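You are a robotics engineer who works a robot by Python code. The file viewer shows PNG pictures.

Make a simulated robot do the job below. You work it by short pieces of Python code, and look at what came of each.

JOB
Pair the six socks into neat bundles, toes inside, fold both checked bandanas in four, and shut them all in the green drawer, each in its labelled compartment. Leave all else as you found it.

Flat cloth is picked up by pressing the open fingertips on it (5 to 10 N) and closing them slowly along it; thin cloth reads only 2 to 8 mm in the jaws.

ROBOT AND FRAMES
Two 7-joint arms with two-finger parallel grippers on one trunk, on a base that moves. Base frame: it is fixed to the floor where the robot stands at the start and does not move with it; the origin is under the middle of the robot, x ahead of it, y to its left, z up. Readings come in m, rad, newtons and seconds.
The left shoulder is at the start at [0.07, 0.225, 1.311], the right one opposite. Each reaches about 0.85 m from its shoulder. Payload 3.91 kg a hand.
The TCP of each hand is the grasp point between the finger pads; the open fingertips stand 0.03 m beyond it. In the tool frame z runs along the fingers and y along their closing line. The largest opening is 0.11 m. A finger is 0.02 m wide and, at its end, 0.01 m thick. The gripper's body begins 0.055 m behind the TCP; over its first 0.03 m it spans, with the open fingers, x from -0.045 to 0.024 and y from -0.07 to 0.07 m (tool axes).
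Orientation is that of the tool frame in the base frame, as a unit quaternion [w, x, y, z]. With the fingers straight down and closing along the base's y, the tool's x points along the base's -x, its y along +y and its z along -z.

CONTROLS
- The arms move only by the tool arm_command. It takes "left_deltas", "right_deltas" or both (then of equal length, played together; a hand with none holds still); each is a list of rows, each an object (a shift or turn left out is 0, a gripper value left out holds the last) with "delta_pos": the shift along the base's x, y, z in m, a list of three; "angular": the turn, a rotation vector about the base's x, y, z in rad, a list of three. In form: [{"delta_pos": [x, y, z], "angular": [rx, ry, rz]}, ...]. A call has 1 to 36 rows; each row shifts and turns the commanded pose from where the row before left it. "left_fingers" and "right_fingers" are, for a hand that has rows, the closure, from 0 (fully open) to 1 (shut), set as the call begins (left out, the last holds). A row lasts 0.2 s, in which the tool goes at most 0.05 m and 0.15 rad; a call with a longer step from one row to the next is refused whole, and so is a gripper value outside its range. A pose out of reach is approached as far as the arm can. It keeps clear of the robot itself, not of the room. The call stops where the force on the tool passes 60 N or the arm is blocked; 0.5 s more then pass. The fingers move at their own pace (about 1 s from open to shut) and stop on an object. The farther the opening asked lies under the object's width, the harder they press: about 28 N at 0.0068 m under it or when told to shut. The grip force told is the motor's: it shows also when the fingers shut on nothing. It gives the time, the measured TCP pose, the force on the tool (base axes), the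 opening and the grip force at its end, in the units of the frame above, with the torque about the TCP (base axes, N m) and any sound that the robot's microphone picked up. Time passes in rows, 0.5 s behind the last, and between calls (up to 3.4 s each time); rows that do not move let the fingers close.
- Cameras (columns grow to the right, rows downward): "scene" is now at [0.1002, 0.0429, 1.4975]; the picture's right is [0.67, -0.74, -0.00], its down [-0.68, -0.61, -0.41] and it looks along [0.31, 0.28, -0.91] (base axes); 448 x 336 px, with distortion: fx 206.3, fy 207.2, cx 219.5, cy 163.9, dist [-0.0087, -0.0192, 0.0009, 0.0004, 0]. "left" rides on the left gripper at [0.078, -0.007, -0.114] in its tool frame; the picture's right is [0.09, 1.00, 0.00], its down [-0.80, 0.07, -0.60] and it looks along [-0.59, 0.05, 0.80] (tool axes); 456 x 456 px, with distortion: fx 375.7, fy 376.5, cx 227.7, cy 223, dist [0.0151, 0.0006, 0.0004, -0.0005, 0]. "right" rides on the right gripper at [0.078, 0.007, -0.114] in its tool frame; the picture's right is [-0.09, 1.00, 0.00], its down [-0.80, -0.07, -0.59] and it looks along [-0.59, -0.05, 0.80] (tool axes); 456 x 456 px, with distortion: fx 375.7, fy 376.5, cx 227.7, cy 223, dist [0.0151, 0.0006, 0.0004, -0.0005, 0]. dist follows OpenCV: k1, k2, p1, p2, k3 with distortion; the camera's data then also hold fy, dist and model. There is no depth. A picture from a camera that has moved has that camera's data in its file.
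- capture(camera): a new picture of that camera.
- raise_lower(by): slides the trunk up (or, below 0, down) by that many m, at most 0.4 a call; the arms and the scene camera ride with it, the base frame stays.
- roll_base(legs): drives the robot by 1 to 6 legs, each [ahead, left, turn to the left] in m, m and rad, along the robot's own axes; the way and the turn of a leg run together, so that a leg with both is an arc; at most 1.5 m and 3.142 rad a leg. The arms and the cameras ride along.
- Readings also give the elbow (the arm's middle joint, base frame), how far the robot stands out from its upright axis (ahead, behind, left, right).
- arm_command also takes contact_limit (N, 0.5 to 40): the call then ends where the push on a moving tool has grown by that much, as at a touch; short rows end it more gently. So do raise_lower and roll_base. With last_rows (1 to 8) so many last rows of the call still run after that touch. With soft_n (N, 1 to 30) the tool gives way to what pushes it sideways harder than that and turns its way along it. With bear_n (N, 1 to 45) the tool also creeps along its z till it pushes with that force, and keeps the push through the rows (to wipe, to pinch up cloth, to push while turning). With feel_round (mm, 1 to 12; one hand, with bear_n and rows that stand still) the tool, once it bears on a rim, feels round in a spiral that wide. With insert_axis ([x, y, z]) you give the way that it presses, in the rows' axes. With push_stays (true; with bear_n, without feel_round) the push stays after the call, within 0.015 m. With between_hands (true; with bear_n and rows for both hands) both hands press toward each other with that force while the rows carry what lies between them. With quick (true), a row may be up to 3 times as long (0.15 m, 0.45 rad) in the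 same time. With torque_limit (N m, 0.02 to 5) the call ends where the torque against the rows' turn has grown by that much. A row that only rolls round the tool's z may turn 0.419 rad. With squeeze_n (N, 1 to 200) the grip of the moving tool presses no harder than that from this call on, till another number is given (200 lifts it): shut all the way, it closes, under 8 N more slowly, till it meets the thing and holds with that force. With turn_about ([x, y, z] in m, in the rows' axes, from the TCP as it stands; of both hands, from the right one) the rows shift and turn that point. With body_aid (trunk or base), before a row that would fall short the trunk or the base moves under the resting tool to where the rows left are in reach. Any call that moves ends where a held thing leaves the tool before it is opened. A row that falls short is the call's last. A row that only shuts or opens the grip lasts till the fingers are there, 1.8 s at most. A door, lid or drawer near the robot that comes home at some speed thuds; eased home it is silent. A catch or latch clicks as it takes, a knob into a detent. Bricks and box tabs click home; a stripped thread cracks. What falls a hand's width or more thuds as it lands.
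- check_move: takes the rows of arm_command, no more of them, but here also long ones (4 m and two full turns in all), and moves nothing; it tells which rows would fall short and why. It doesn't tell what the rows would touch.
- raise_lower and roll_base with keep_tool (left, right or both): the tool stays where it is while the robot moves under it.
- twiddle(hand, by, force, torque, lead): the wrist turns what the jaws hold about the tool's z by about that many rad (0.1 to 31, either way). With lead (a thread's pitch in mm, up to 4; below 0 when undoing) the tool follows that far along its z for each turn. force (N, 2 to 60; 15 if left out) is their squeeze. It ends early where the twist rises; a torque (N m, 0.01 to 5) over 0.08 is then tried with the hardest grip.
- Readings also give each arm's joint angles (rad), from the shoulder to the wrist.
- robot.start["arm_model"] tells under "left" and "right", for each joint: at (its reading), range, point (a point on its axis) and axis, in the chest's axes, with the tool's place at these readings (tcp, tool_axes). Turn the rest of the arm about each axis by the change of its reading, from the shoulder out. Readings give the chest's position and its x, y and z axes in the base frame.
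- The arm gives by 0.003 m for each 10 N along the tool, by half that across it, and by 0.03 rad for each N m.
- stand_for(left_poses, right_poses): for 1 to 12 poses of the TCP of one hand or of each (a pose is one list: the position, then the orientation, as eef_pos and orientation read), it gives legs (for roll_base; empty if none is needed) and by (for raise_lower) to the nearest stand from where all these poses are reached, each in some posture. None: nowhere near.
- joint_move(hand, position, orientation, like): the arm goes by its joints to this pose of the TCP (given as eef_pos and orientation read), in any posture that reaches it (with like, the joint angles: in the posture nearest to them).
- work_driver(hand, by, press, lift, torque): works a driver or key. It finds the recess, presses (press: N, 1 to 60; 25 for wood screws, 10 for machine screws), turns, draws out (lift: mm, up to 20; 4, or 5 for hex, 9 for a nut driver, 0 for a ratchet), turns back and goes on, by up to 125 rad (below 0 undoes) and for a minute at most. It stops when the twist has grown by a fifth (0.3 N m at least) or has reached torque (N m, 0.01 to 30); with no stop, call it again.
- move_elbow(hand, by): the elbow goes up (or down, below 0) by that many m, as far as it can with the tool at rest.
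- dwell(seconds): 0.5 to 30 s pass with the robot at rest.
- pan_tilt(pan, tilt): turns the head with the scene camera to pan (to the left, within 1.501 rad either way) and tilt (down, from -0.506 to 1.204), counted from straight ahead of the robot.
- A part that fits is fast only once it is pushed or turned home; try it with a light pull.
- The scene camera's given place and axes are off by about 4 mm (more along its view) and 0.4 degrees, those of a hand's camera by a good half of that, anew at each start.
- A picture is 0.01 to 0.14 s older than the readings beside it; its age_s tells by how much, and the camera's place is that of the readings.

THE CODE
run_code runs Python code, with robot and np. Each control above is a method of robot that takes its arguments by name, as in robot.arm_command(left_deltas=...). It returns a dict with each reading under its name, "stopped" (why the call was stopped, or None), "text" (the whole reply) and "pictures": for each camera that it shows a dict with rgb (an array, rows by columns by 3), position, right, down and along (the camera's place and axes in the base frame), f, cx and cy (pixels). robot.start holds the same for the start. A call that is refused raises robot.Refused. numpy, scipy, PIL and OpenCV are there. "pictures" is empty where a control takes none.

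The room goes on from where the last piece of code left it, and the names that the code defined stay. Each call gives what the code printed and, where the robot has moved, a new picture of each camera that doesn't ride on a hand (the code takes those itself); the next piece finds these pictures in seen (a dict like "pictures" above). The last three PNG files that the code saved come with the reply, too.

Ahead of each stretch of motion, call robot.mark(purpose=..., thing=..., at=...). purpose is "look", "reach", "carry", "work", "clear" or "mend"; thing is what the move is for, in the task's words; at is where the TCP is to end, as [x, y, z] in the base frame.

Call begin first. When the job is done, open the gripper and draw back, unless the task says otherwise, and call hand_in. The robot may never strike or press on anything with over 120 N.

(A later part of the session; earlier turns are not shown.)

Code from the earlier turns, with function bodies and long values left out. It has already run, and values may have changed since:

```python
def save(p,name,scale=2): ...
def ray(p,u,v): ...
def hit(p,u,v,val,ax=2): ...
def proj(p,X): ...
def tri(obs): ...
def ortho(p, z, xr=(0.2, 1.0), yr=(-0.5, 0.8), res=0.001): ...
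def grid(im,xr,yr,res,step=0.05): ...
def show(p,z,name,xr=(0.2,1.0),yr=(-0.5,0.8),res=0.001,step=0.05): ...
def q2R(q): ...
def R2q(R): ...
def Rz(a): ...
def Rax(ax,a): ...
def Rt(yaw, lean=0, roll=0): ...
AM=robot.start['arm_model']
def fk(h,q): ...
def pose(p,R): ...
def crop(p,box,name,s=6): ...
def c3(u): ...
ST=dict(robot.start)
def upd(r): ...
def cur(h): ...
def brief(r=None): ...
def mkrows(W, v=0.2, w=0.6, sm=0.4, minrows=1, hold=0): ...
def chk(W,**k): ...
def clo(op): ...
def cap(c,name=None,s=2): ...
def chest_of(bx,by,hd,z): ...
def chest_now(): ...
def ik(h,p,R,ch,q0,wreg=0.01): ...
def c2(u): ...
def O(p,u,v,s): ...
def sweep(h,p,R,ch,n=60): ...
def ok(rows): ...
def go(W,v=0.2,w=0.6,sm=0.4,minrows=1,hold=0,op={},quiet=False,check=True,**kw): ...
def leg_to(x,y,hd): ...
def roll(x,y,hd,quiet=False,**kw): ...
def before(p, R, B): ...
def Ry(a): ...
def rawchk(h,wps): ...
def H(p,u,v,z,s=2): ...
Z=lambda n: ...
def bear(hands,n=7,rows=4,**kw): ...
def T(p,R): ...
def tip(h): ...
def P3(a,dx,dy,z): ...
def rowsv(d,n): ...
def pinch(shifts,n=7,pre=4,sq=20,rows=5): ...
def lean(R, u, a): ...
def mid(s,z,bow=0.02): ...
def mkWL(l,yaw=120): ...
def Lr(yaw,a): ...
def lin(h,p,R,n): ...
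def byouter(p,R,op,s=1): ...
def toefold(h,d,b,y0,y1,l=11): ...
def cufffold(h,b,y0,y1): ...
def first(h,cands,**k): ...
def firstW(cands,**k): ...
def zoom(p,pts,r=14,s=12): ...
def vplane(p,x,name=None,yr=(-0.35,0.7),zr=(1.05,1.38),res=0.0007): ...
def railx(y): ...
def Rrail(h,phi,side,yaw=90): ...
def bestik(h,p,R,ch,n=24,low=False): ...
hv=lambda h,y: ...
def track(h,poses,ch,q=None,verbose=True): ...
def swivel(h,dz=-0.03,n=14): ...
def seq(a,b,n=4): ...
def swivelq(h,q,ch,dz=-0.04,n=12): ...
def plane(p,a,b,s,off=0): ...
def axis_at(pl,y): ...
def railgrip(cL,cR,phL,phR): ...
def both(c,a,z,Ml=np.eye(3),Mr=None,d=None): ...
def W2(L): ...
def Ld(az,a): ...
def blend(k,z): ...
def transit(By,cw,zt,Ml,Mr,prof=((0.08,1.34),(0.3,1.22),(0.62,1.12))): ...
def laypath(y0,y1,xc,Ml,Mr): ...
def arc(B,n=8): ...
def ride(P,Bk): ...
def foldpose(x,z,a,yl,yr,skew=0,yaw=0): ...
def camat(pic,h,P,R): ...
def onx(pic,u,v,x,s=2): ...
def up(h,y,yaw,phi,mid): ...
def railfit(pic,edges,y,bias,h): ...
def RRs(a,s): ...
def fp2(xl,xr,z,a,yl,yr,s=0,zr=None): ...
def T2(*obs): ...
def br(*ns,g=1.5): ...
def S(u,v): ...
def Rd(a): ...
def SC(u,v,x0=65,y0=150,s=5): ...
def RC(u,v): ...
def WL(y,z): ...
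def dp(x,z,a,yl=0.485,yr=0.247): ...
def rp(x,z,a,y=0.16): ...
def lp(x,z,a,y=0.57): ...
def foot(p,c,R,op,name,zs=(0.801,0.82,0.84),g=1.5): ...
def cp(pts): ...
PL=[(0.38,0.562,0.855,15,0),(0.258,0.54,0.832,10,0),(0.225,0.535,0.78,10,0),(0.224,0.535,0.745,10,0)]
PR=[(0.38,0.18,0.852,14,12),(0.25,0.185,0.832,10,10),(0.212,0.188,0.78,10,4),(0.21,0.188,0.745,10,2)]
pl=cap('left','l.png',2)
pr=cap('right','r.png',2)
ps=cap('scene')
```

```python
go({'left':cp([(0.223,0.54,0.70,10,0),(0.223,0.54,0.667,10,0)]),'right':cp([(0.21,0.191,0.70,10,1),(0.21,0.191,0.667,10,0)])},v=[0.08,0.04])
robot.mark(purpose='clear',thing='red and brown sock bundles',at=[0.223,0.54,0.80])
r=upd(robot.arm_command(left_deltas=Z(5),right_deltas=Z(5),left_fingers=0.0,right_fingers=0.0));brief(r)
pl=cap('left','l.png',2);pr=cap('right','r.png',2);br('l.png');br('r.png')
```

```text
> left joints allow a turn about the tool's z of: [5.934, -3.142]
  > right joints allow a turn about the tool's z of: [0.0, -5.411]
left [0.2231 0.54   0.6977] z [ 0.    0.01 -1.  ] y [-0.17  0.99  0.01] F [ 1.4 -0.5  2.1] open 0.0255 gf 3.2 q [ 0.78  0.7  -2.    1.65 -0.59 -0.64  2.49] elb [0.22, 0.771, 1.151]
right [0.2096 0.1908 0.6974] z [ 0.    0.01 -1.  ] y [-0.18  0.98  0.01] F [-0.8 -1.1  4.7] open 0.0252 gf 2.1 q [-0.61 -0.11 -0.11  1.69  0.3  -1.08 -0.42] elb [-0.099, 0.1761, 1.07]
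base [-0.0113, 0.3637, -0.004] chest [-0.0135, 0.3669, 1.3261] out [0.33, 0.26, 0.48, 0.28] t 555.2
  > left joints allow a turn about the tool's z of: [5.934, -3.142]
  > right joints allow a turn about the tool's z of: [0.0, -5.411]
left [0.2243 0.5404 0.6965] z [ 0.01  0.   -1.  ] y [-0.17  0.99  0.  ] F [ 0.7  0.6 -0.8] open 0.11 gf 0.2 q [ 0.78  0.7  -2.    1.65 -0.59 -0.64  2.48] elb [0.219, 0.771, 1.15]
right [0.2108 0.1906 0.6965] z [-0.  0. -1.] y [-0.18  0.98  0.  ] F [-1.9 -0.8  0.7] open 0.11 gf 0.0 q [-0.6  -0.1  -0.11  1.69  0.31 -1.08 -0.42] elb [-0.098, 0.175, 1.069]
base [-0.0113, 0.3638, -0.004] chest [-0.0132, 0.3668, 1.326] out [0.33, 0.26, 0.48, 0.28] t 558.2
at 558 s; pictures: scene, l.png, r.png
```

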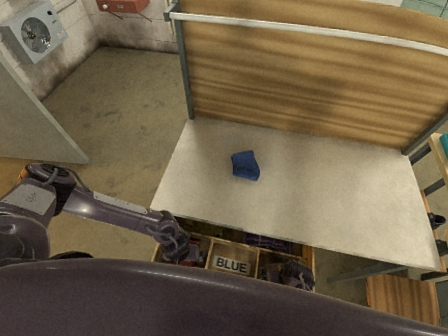

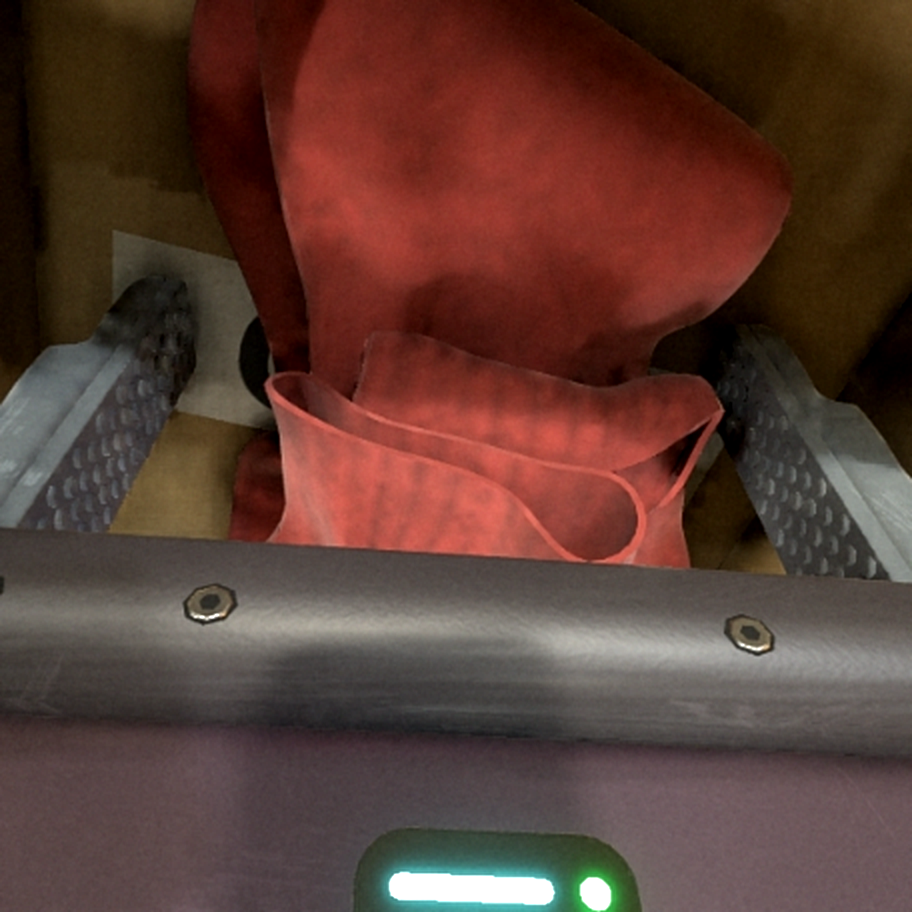

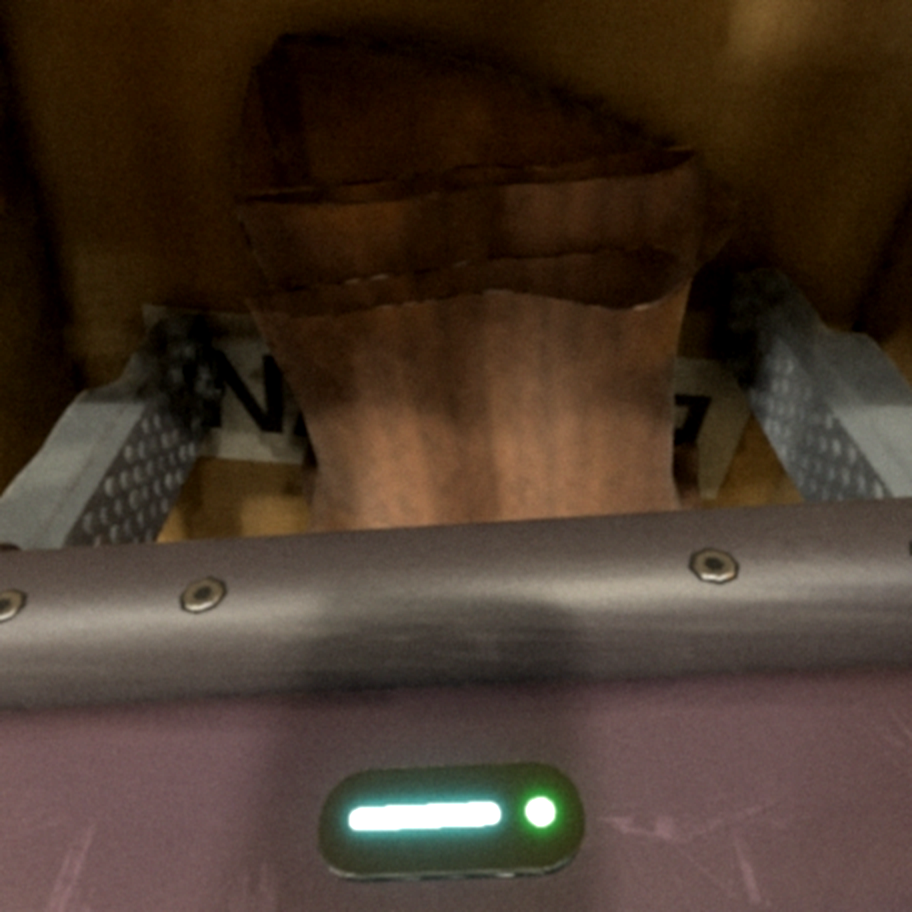

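```python
pl0,pr0=pl,pr
go({'left':cp([(0.224,0.54,0.74,10,0),(0.224,0.538,0.775,10,0)]),'right':cp([(0.21,0.191,0.74,10,2),(0.21,0.19,0.775,10,4)])},v=0.12)
pl=cap('left','l.png',2);pr=cap('right','r.png',2);br('l.png');br('r.png');ps=cap('scene');crop(ps,(140,160,330,290),'s.png',5)
```

```text
> left joints allow a turn about the tool's z of: [5.934, -0.349]
  > right joints allow a turn about the tool's z of: [0.524, -5.061]
left [0.2241 0.5383 0.8051] z [-0. -0. -1.] y [-0.18  0.98  0.  ] F [-0.4  0.6 -2. ] open 0.11 gf 0.1 q [ 0.93  0.87 -1.91  2.02 -0.92 -0.71  2.74] elb [0.219, 0.808, 1.196]
right [0.2078 0.1907 0.8048] z [ 0.07  0.02 -1.  ] y [-0.17  0.98  0.  ] F [-1.9  0.1 -1.3] open 0.11 gf 0.2 q [-0.77  0.04 -0.26  2.1   0.48 -1.24 -0.43] elb [-0.141, 0.135, 1.097]
base [-0.0113, 0.3638, -0.004] chest [-0.0134, 0.3669, 1.3254] out [0.34, 0.26, 0.52, 0.29] t 560.2
at 560 s; pictures: scene, l.png, r.png, s.png
```

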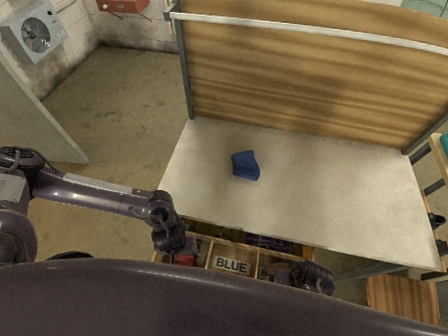

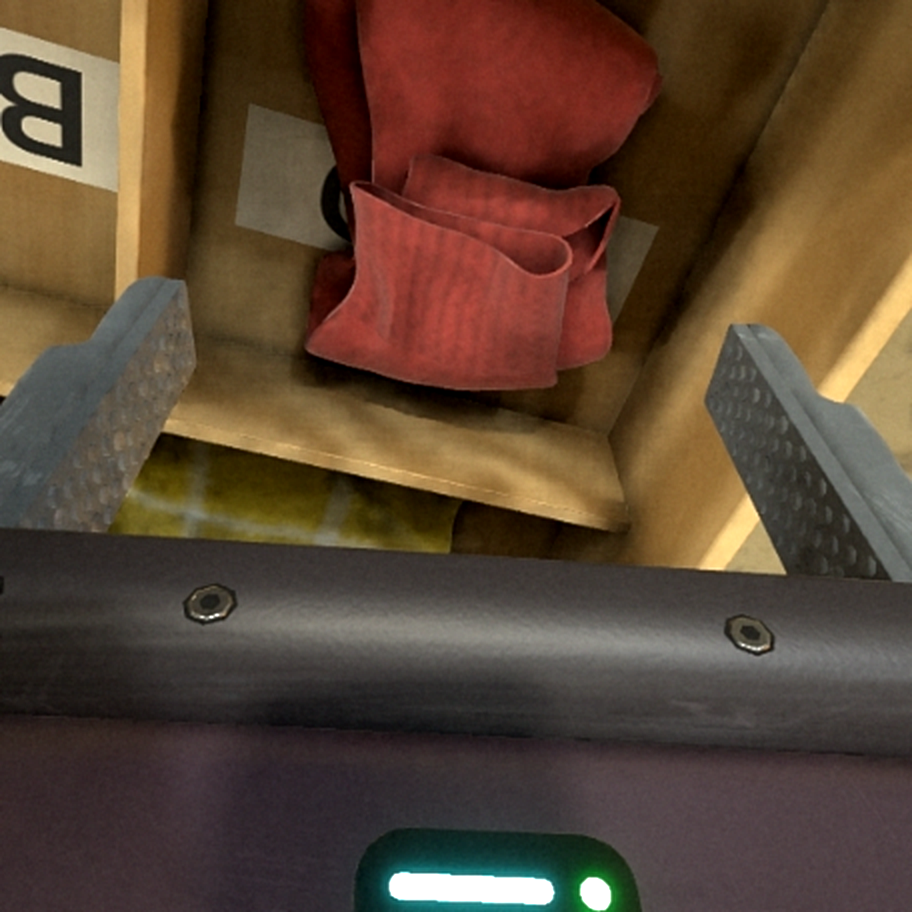

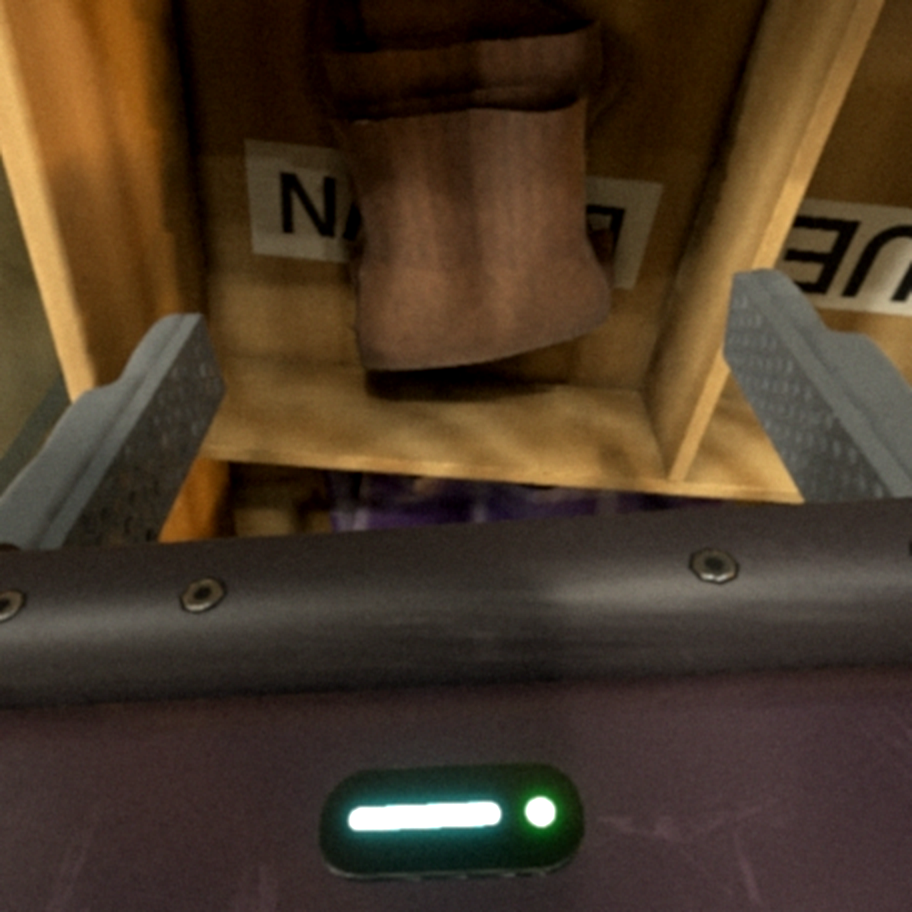

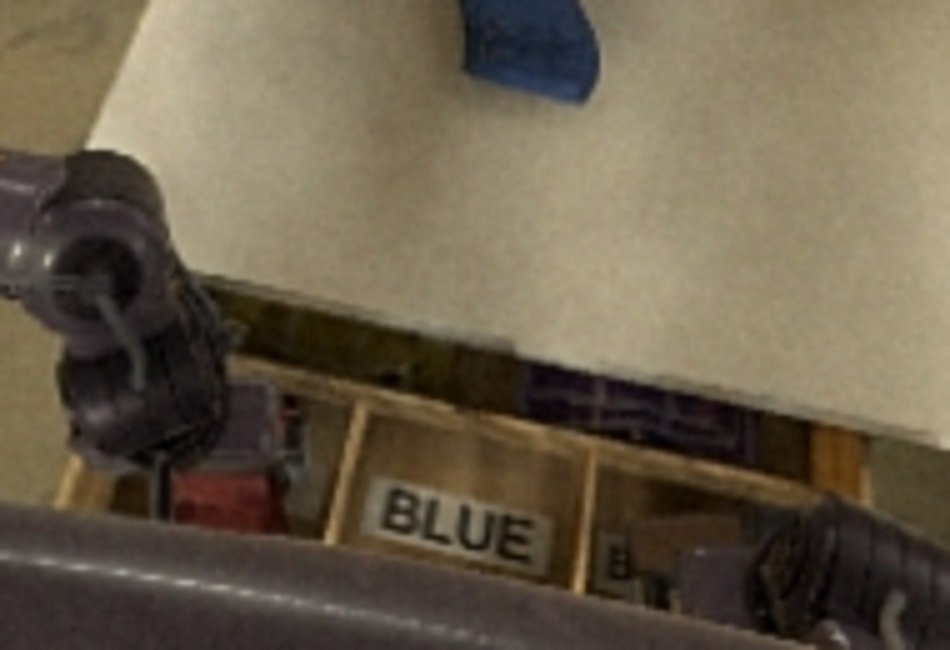

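```python
for a,b in [((270,375),(353,182)),((643,520),(571,256)),((722,410),(620,197)),((790,180),(660,75)),((372,337),(413,158))]: print('red',T2((pl0,a),(pl,b)))
for a,b in [((697,148),(600,22)),((690,285),(585,95)),((252,310),(345,120))]: print('brown',T2((pr0,a),(pr,b)))
show(pl,0.69,'o1.png',xr=(0.12,0.33),yr=(0.44,0.65),res=0.0003,step=0.02);br('o1.png')
show(ps,0.82,'o3.png',xr=(0.48,0.72),yr=(0.25,0.50),res=0.0003,step=0.02);br('o3.png',g=1.8)
```

```text
red (array([0.2216, 0.5071, 0.6991]), array([0., 0.]))
red (array([0.2178, 0.5694, 0.7224]), array([0.0001, 0.0001]))
red (array([0.2031, 0.5799, 0.7087]), array([0.0003, 0.0003]))
red (array([0.1743, 0.5871, 0.6772]), array([0.0008, 0.0008]))
red (array([0.2112, 0.5224, 0.6969]), array([0.0002, 0.0002]))
brown (array([0.1659, 0.2295, 0.6736]), array([0.0001, 0.0001]))
brown (array([0.1762, 0.2221, 0.7089]), array([0.0002, 0.0002]))
brown (array([0.1855, 0.1602, 0.7116]), array([0.0016, 0.0016]))
at 560 s; pictures: o1.png, o3.png
```

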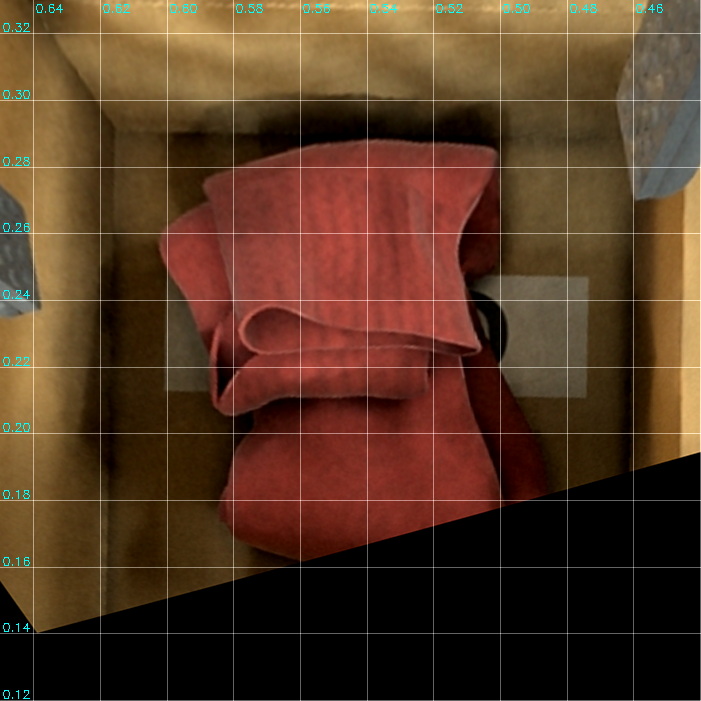

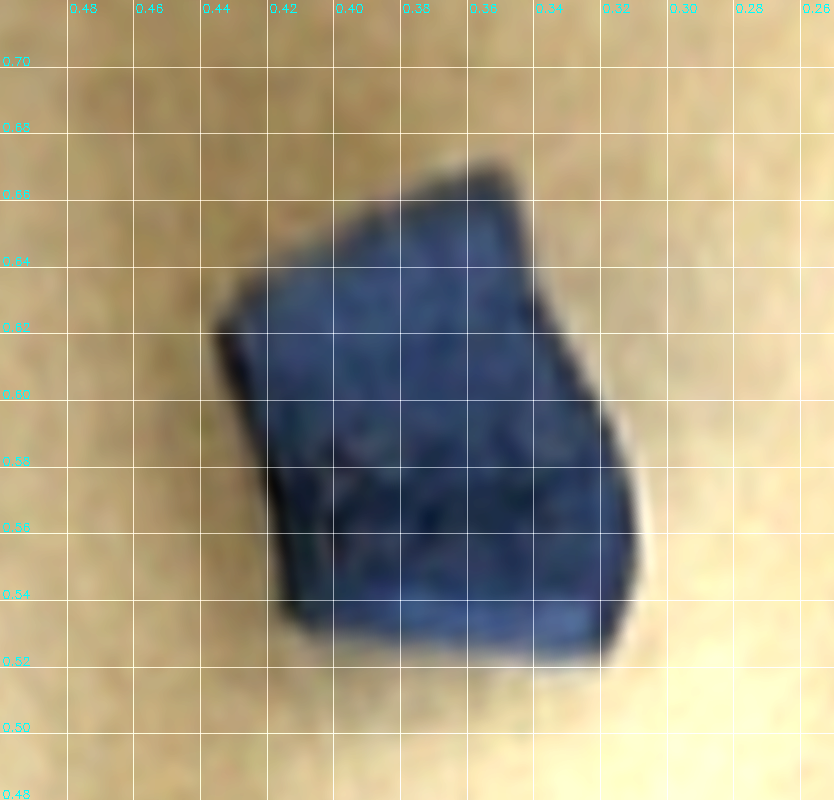

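```python
seq=[(0.24,0.21,0.835,10,10),(0.40,0.29,0.885,14,10),(0.584,0.371,0.868,18,3),(0.586,0.371,0.802,18,0),(0.56,0.37,0.85,16,3),(0.38,0.367,0.852,13,8),(0.25,0.365,0.832,10,6),(0.214,0.365,0.78,10,2),(0.213,0.365,0.667,10,0)]
chk({'right':cp(seq)},v=0.24)
seqL=[(0.25,0.53,0.835,10,5),(0.40,0.46,0.885,12,5)]+seq[2:]
chk({'left':cp(seqL)},v=0.24)
ch=chest_of(-0.011,0.364,0,1.325)
for h,PP in(('left',seqL),('right',seq)):
    q=np.array(ST[h+'_joint angles']);lo,hi=np.array(AM[h]['range']).T
    for P,R in cp(PP):
        q,e,an,pts=ik(h,P,R,ch,q);m=np.minimum(q-lo,hi-q);print(h,q.round(2),'%.3f/%.2f(j%d)'%(e,m.min(),m.argmin()+1),pts[3].round(2))
```

```text
25 rows: every row is in reach
24 rows: every row is in reach
left [ 1.03  0.88 -1.85  2.19 -1.13 -0.76  2.94] 0.000/0.06(j7) [0.24 0.81 1.22]
left [ 1.2   0.55 -1.63  1.8  -1.37 -0.45  3.  ] 0.000/0.00(j7) [0.31 0.73 1.23]
left [ 1.32 -0.16 -1.82  0.51 -1.23  0.01  2.59] 0.000/0.24(j5) [0.35 0.52 1.25]
left [ 1.21 -0.35 -2.57  0.26 -0.86  0.65  2.93] 0.004/0.00(j3) [0.32 0.48 1.21]
left [ 1.49 -0.14 -2.3   0.86 -0.93  0.33  3.  ] 0.000/0.00(j7) [0.36 0.53 1.29]
left [ 0.91  0.28 -1.43  1.6  -1.47 -0.75  3.  ] 0.005/0.00(j5) [0.3  0.65 1.15]
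left [ 0.55  0.37 -1.36  1.88 -1.47 -1.06  3.  ] 0.012/0.00(j5) [0.22 0.68 1.08]
left [ 0.46  0.3  -1.39  1.73 -1.47 -1.09  3.  ] 0.000/0.00(j5) [0.2  0.66 1.07]
left [ 0.54  0.27 -1.69  1.4  -0.85 -0.87  2.59] 0.000/0.41(j7) [0.21 0.65 1.07]
right [-0.71  0.29 -0.48  2.27  0.68 -1.3  -0.31] 0.000/0.24(j4) [-0.11  0.06  1.09]
right [-0.02  0.18 -0.64  1.95  0.56 -1.69 -0.13] 0.000/0.32(j6) [0.07 0.1  1.03]
right [ 0.61 -0.28 -0.37  0.92  0.3  -1.53 -0.16] 0.000/0.12(j2) [0.24 0.23 1.1 ]
right [ 0.75 -0.33 -0.26  0.51  0.2  -1.31 -0.09] 0.000/0.07(j2) [0.27 0.24 1.13]
right [ 0.52 -0.25 -0.41  1.02  0.29 -1.53 -0.09] 0.000/0.15(j2) [0.22 0.22 1.08]
right [ 0.05  0.11 -0.82  1.79  0.46 -1.63  0.15] 0.000/0.37(j6) [0.09 0.12 1.03]
right [-0.03  0.36 -1.17  1.99  0.58 -1.61  0.44] 0.000/0.40(j6) [0.06 0.05 1.04]
right [-0.16  0.31 -1.11  1.87  0.56 -1.49  0.41] 0.000/0.51(j6) [0.02 0.07 1.04]
right [-0.26  0.13 -0.88  1.47  0.32 -1.2   0.41] 0.000/0.53(j2) [0.   0.12 1.03]
at 560 s; pictures: scene
```

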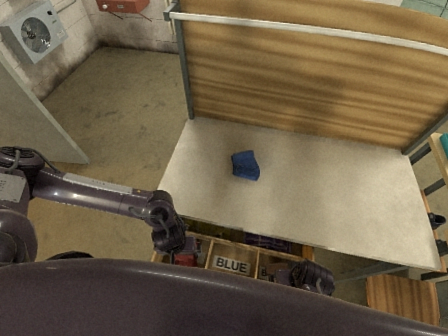

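```python
robot.mark(purpose='reach',thing='blue sock bundle',at=[0.583,0.371,0.832])
WR=cp([(0.24,0.21,0.835,10,10),(0.40,0.29,0.885,14,10),(0.54,0.355,0.885,17,7),(0.582,0.370,0.868,18,6)])
c=[]
for yaw in (0,-30,-60,-90):
    WL=[T((0.20,0.555,0.81),Ry(12)@Rt(yaw*0.1)),T((0.10,0.58,0.808),Ry(38)@Rt(yaw*0.6)),T((0.07,0.585,0.79),Ry(48)@Rt(yaw*0.9)),T((0.075,0.585,0.76),Ry(52)@Rt(yaw))]
    c.append({'left':WL,'right':WR})
firstW(c,v=[0.16,0.2,0.2,0.12],op={'left':0.0},squeeze_n=200)
pr=cap('right','r.png',2);pl=cap('left','l.png',2)
foot(pr,np.array([0.586,0.371,0])+0.0027*Rt(18)[:,1],Rt(18),0.109,'r.png')
```

```text
> left joints allow a turn about the tool's z of: [3.665, -2.443]
  > right joints allow a turn about the tool's z of: [2.618, -5.585]
left [0.0506 0.5847 0.7789] z [ 0.79  0.   -0.62] y [0. 1. 0.] F [ 2.5  0.3 -0.4] open 0.0 gf 21.9 q [-0.61  0.74 -1.42  1.57  1.39 -0.04  0.74] elb [-0.077, 0.779, 1.133]
right [0.5789 0.3684 0.8981] z [ 0.1   0.03 -0.99] y [-0.31  0.95 -0.  ] F [-3.7 -0.6  0.9] open 0.11 gf 0.1 q [ 1.28 -0.08 -1.66  0.62 -1.2  -0.16  1.94] elb [0.339, 0.182, 1.24]
base [-0.0113, 0.3638, -0.004] chest [-0.0125, 0.3677, 1.3262] out [0.64, 0.26, 0.49, 0.28] t 567.3
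at 567 s; pictures: scene, l.png, r.png
```

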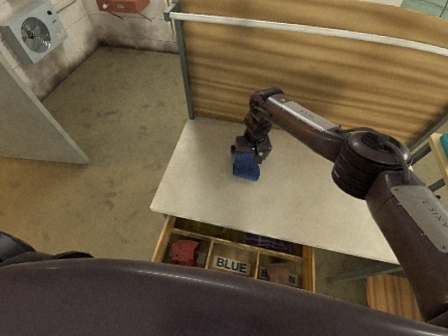

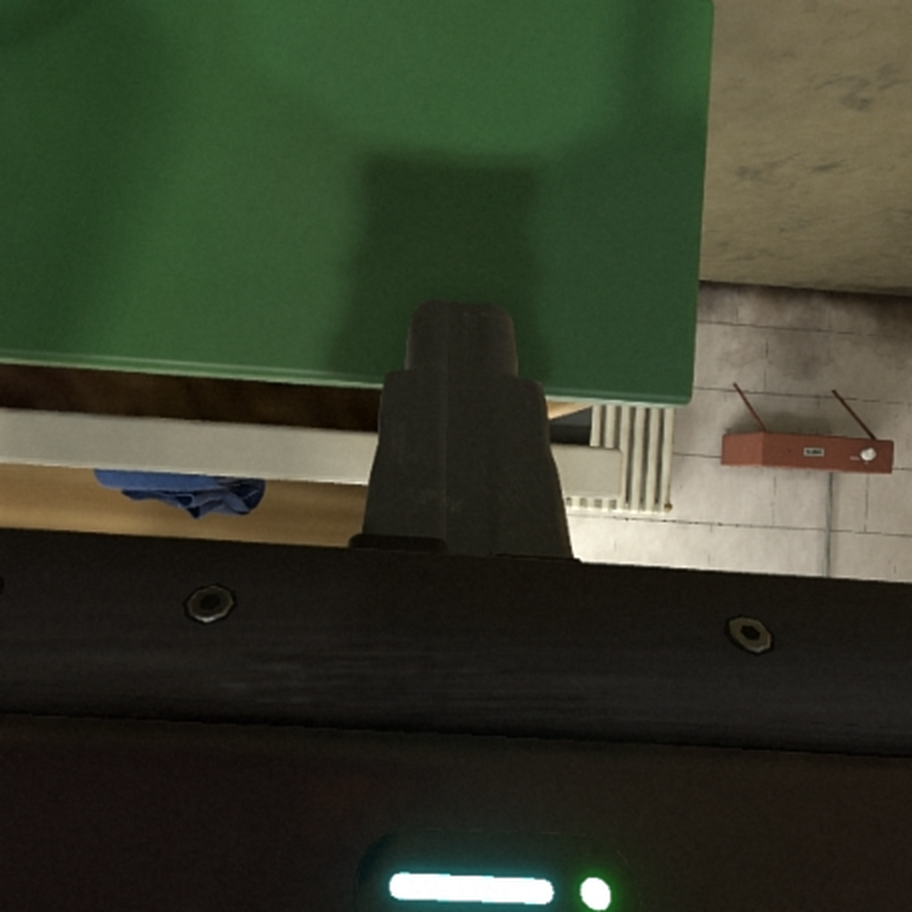

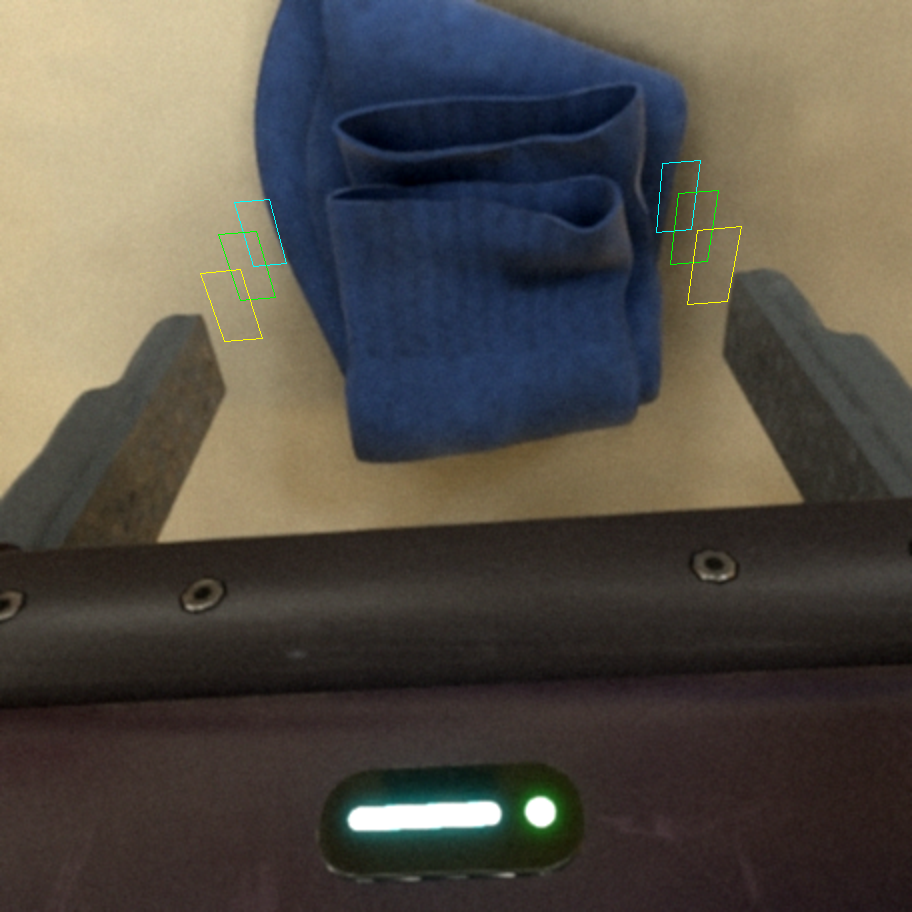

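```python
go({'right':cp([(0.588,0.372,0.85,18,6),(0.589,0.372,0.812,18,6),(0.589,0.372,0.8025,18,6)])},v=[0.08,0.07,0.025])
print(tip('right'))
robot.mark(purpose='work',thing='grip blue sock bundle by its ends',at=[0.586,0.371,0.832])
pr=cap('right','r0.png',2)
r=upd(robot.arm_command(right_deltas=Z(6),right_fingers=clo(0.027),squeeze_n=6));brief(r)
pr=cap('right','r.png',2)
```

```text
> right joints allow a turn about the tool's z of: [0.524, -5.411]
left [0.0505 0.5847 0.7789] z [ 0.79  0.   -0.62] y [0. 1. 0.] F [ 2.6 -0.3 -0.7] open 0.0 gf 21.8 q [-0.61  0.74 -1.42  1.57  1.39 -0.04  0.74] elb [-0.077, 0.779, 1.133]
right [0.5848 0.3705 0.8324] z [ 0.11  0.03 -0.99] y [-0.31  0.95 -0.  ] F [-1.6  0.6  4. ] open 0.11 gf 0.0 q [ 1.19 -0.34 -2.25  0.22 -0.95  0.36  2.09] elb [0.307, 0.254, 1.211]
base [-0.0113, 0.3637, -0.004] chest [-0.0128, 0.3679, 1.3264] out [0.64, 0.26, 0.49, 0.29] t 569.8
[0.5881 0.3715 0.8026]
  > right joints allow a turn about the tool's z of: [0.524, -5.411]
left [0.0505 0.5846 0.7789] z [ 0.79  0.   -0.62] y [0.   1.   0.01] F [ 2.4  0.2 -1. ] open 0.0 gf 21.7 q [-0.61  0.74 -1.42  1.57  1.39 -0.04  0.74] elb [-0.077, 0.779, 1.133]
right [0.585  0.3705 0.8326] z [ 0.11  0.03 -0.99] y [-0.3   0.95 -0.  ] F [-1.3  0.3  3.9] open 0.0281 gf 3.6 q [ 1.18 -0.35 -2.3   0.2  -0.94  0.4   2.11] elb [0.305, 0.258, 1.209]
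base [-0.0113, 0.3638, -0.004] chest [-0.0131, 0.3678, 1.3264] out [0.64, 0.26, 0.49, 0.29] t 576.8
at 577 s; pictures: scene, r0.png, r.png
```

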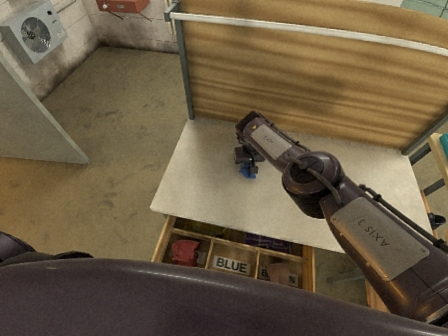

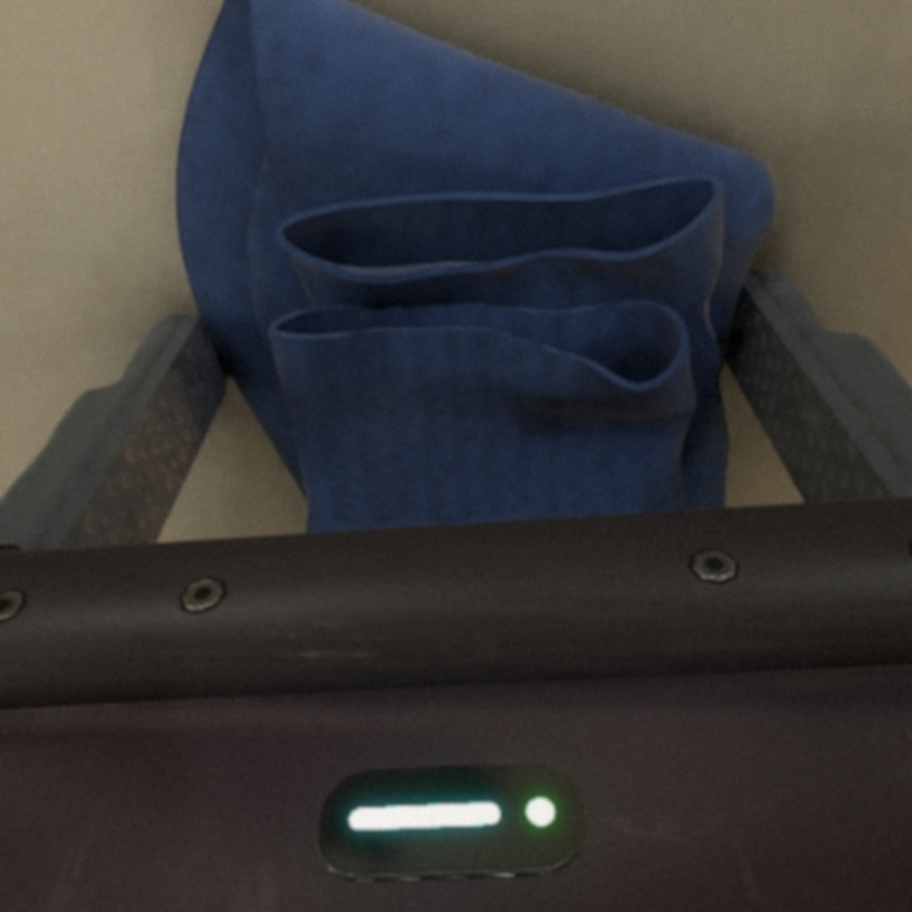

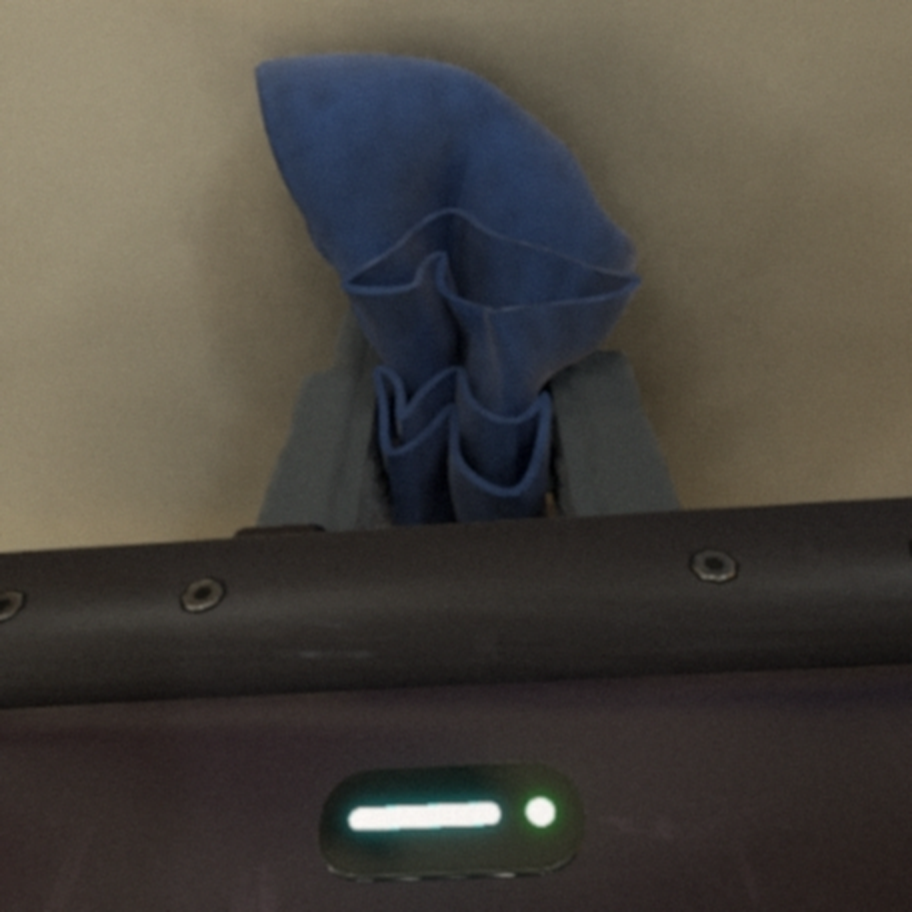

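```python
robot.mark(purpose='carry',thing='blue sock bundle to the BLUE compartment',at=[0.214,0.366,0.697])
WR=cp([(0.584,0.371,0.825,18,6),(0.55,0.37,0.852,17,6),(0.38,0.367,0.854,13,6),(0.25,0.366,0.832,10,5),(0.217,0.366,0.78,9,4),(0.216,0.366,0.745,9,4)])
try: go({'right':WR},v=[0.06,0.12,0.15,0.15,0.12,0.1])
except RuntimeError as e: print(e)
pr=cap('right','r.png',2);ps=cap('scene');crop(ps,(140,160,330,290),'s.png',5)
```

```text
> right joints allow a turn about the tool's z of: [3.491, -6.283]
left [0.0512 0.5846 0.7785] z [ 0.79  0.   -0.62] y [0. 1. 0.] F [ 2.6  0.2 -1.1] open 0.0 gf 21.9 q [-0.61  0.74 -1.42  1.57  1.39 -0.04  0.74] elb [-0.076, 0.779, 1.133]
right [0.211  0.3632 0.7748] z [ 0.08  0.01 -1.  ] y [-0.16  0.99 -0.  ] F [-1.7 -0.8  1.6] open 0.0273 gf 1.6 q [ 0.78  0.28 -1.85  1.7  -1.08 -0.88  2.7 ] elb [0.257, 0.076, 1.115]
base [-0.0113, 0.3638, -0.004] chest [-0.0141, 0.3672, 1.3264] out [0.34, 0.26, 0.49, 0.35] t 581.8
at 582 s; pictures: scene, r.png, s.png
```

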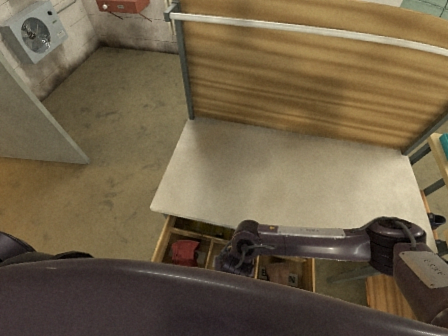

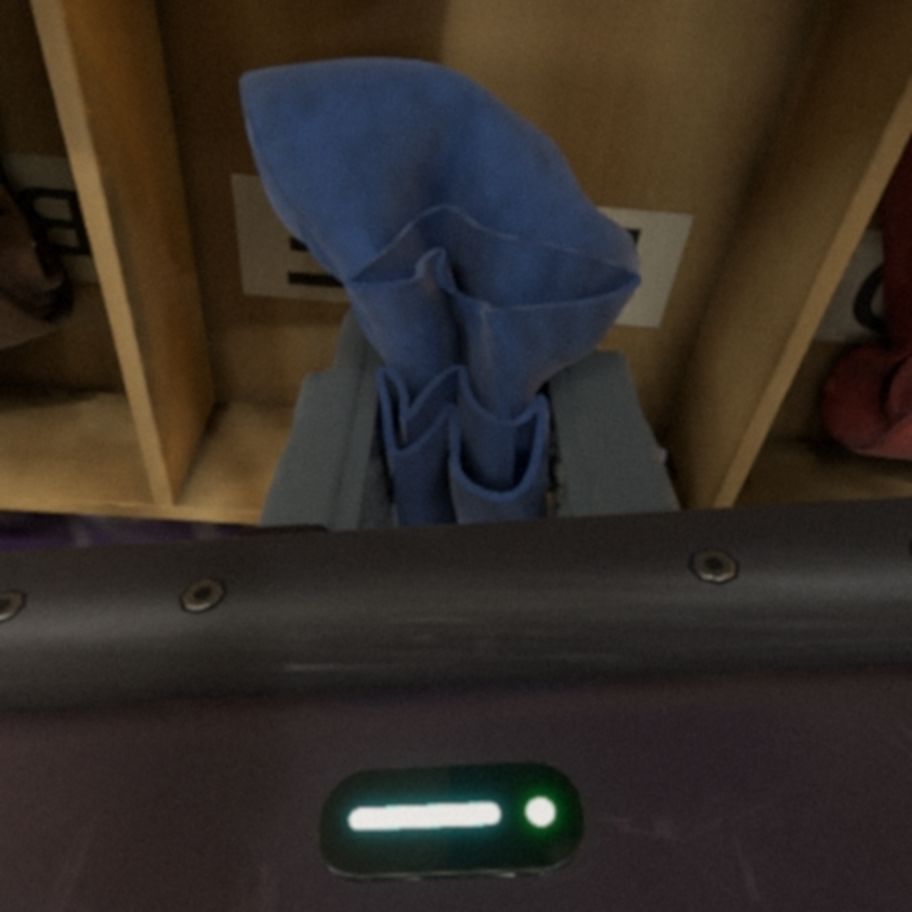

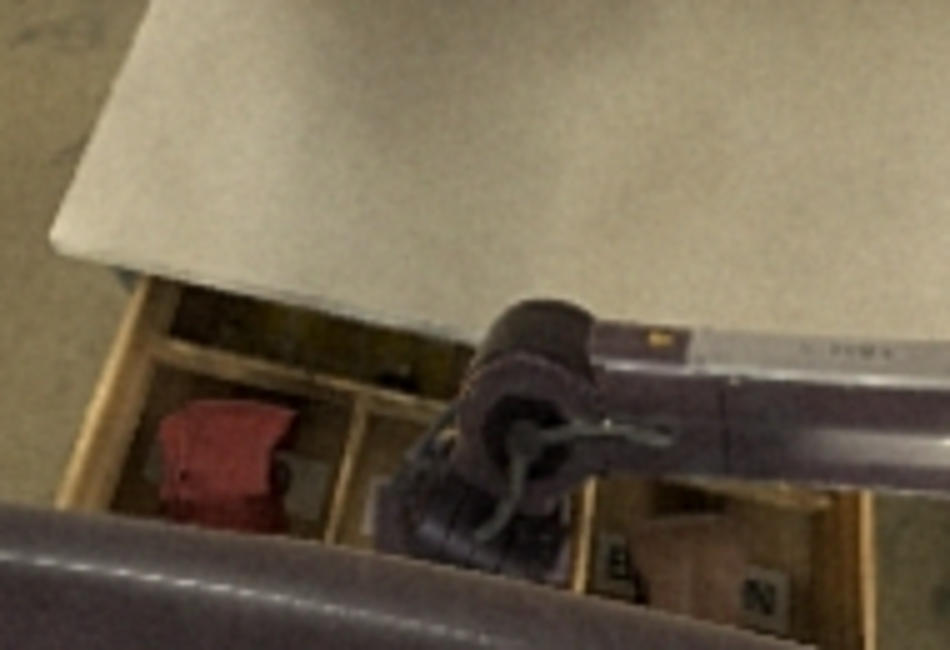

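```python
go({'right':cp([(0.215,0.366,0.70,9,2),(0.215,0.366,0.667,9,1)])},v=[0.08,0.04])
robot.mark(purpose='clear',thing='blue sock bundle',at=[0.21,0.365,0.81])
r=upd(robot.arm_command(right_deltas=Z(5),right_fingers=0.0));pr0=cap('right','r0.png',2)
go({'right':cp([(0.215,0.366,0.735,9,2),(0.205,0.365,0.79,8,4)])},v=0.12)
pr=cap('right','r.png',2);br('r.png');ps=cap('scene');crop(ps,(140,160,330,290),'s.png',5)
```

```text
> right joints allow a turn about the tool's z of: [3.142, -6.109]
left [0.0509 0.5849 0.7786] z [ 0.79  0.   -0.62] y [0. 1. 0.] F [ 2.6  0.1 -1.3] open 0.0 gf 22.3 q [-0.61  0.74 -1.42  1.57  1.39 -0.04  0.74] elb [-0.076, 0.779, 1.133]
right [0.214  0.367  0.6982] z [ 0.02  0.01 -1.  ] y [-0.16  0.99  0.01] F [-1.4 -0.6  5.9] open 0.0276 gf 1.6 q [ 0.73  0.2  -1.94  1.4  -0.82 -0.73  2.48] elb [0.246, 0.098, 1.099]
base [-0.0113, 0.3638, -0.004] chest [-0.0143, 0.3674, 1.3265] out [0.33, 0.26, 0.49, 0.34] t 588.1
  > right joints allow a turn about the tool's z of: [0.175, -4.538]
left [0.051  0.5847 0.7786] z [ 0.79  0.   -0.62] y [0. 1. 0.] F [ 2.3  0.2 -1.1] open 0.0 gf 21.1 q [-0.61  0.74 -1.42  1.57  1.39 -0.04  0.74] elb [-0.076, 0.779, 1.133]
right [0.2031 0.3651 0.8206] z [ 0.07  0.01 -1.  ] y [-0.14  0.99  0.  ] F [-0.7 -0.5 -0.6] open 0.11 gf 0.0 q [ 0.79  0.28 -1.76  1.82 -1.33 -0.89  2.93] elb [0.26, 0.077, 1.118]
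base [-0.0113, 0.3638, -0.004] chest [-0.0141, 0.3673, 1.3267] out [0.35, 0.26, 0.49, 0.35] t 592.2
at 592 s; pictures: scene, r0.png, r.png, s.png
```

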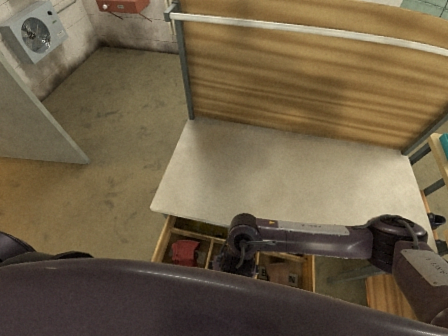

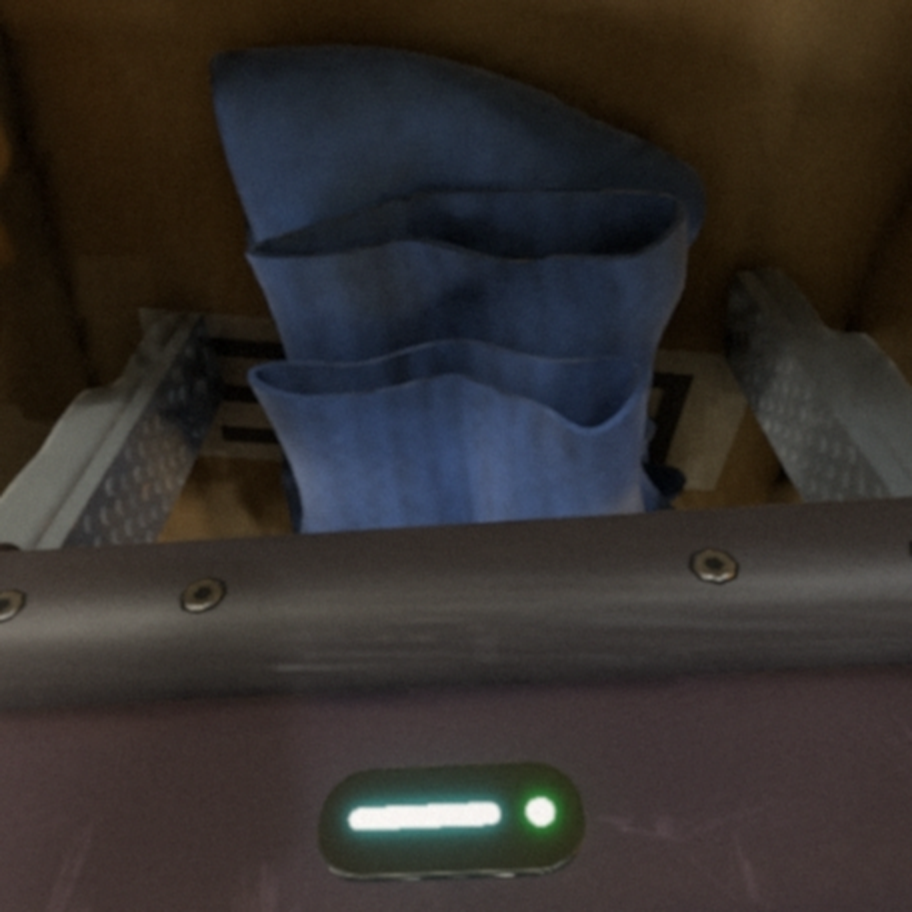

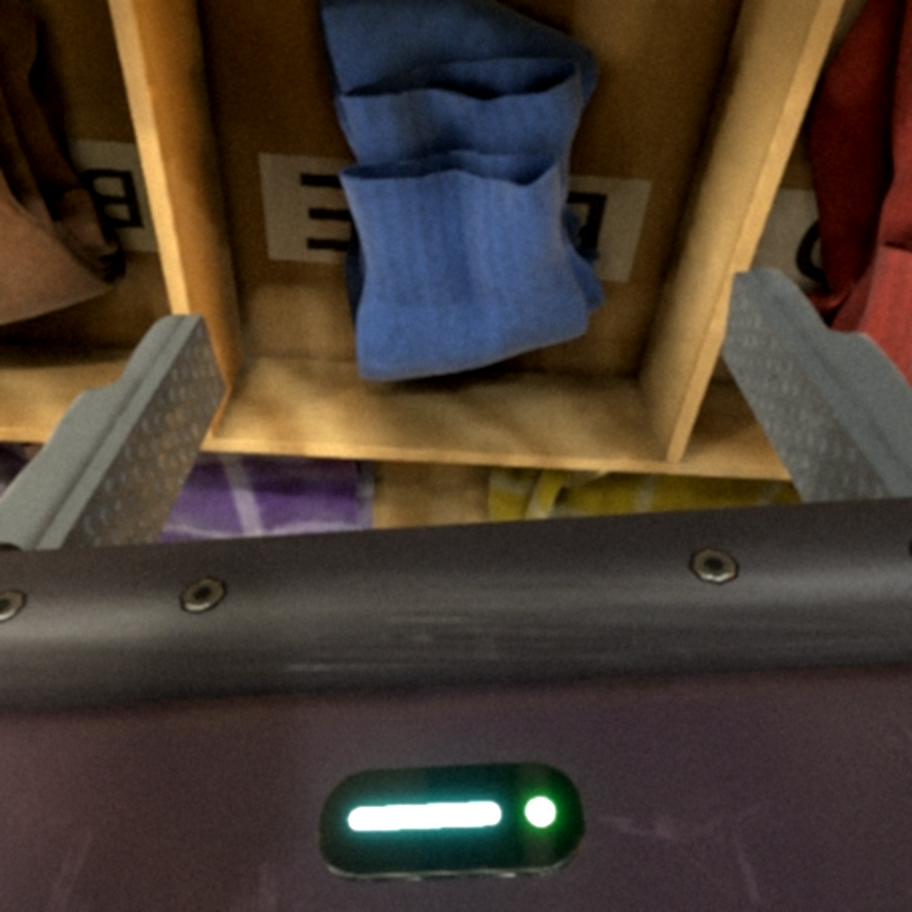

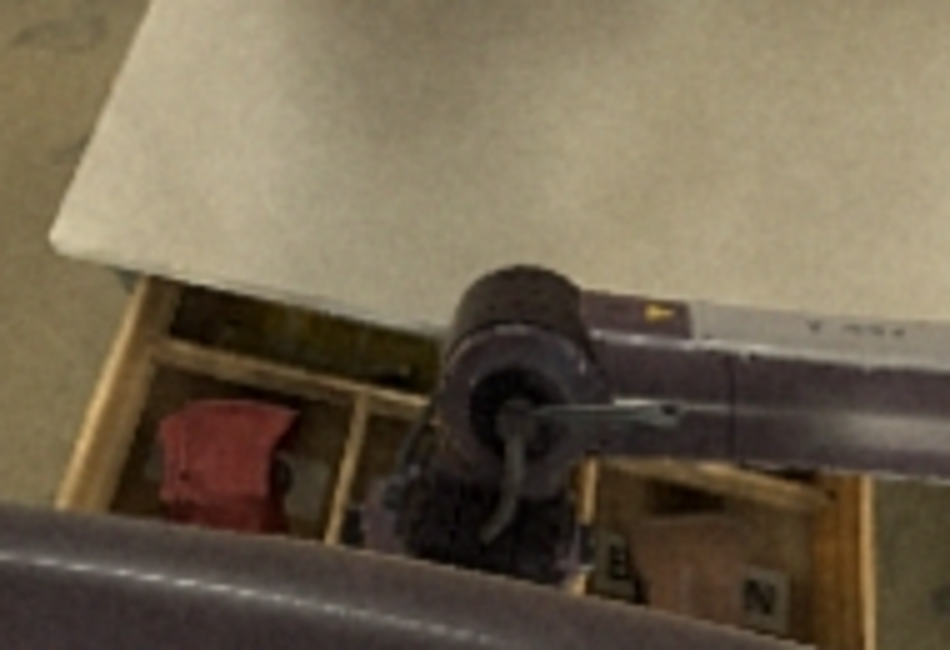

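```python
for a,b in [((250,372),(341,173)),((590,428),(523,185)),((250,255),(338,97))]: print('blue',T2((pr0,a),(pr,b)))
robot.mark(purpose='reach',thing='front of the green drawer',at=[0.07,0.585,0.748])
WL=[T((0.082,0.585,0.738),Ry(52)@Rt(0)),T((0.092,0.585,0.728),Ry(52)@Rt(0))]
c=[{'left':WL,'right':cp(x)} for x in ([(0.215,0.30,0.83,6,8),(0.25,0.15,0.865,5,14)],[(0.23,0.30,0.83,6,10),(0.28,0.12,0.87,0,20)])]
firstW(c,v=0.18)
pr=cap('right','r.png',2);br('r.png');ps=cap('scene');crop(ps,(140,160,330,290),'s.png',5);pl=cap('left','l.png',2)
```

```text
blue (array([0.2053, 0.3306, 0.6993]), array([0.0005, 0.0005]))
blue (array([0.1986, 0.3849, 0.7195]), array([0.0003, 0.0003]))
blue (array([0.185 , 0.3311, 0.6959]), array([0.0004, 0.0004]))
  > left joints allow a turn about the tool's z of: [3.84, -2.793]
  > right joints allow a turn about the tool's z of: [0.698, -5.411]
left [0.0679 0.5843 0.7473] z [ 0.79 -0.   -0.61] y [ 0.  1. -0.] F [ 2.4  0.6 -0.2] open 0.0 gf 22.3 q [-0.69  0.66 -1.19  1.49  1.21  0.05  0.75] elb [-0.096, 0.761, 1.131]
right [0.243  0.1496 0.893 ] z [ 0.24  0.02 -0.97] y [-0.09  1.   -0.  ] F [-1.8 -0.8  0.6] open 0.11 gf 0.0 q [ 0.95  1.26 -1.83  2.36 -0.77 -0.88  2.22] elb [0.139, -0.139, 1.259]
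base [-0.0113, 0.3638, -0.004] chest [-0.0146, 0.3655, 1.3263] out [0.3, 0.26, 0.47, 0.57] t 595.0
at 595 s; pictures: scene, r.png, s.png, l.png
```

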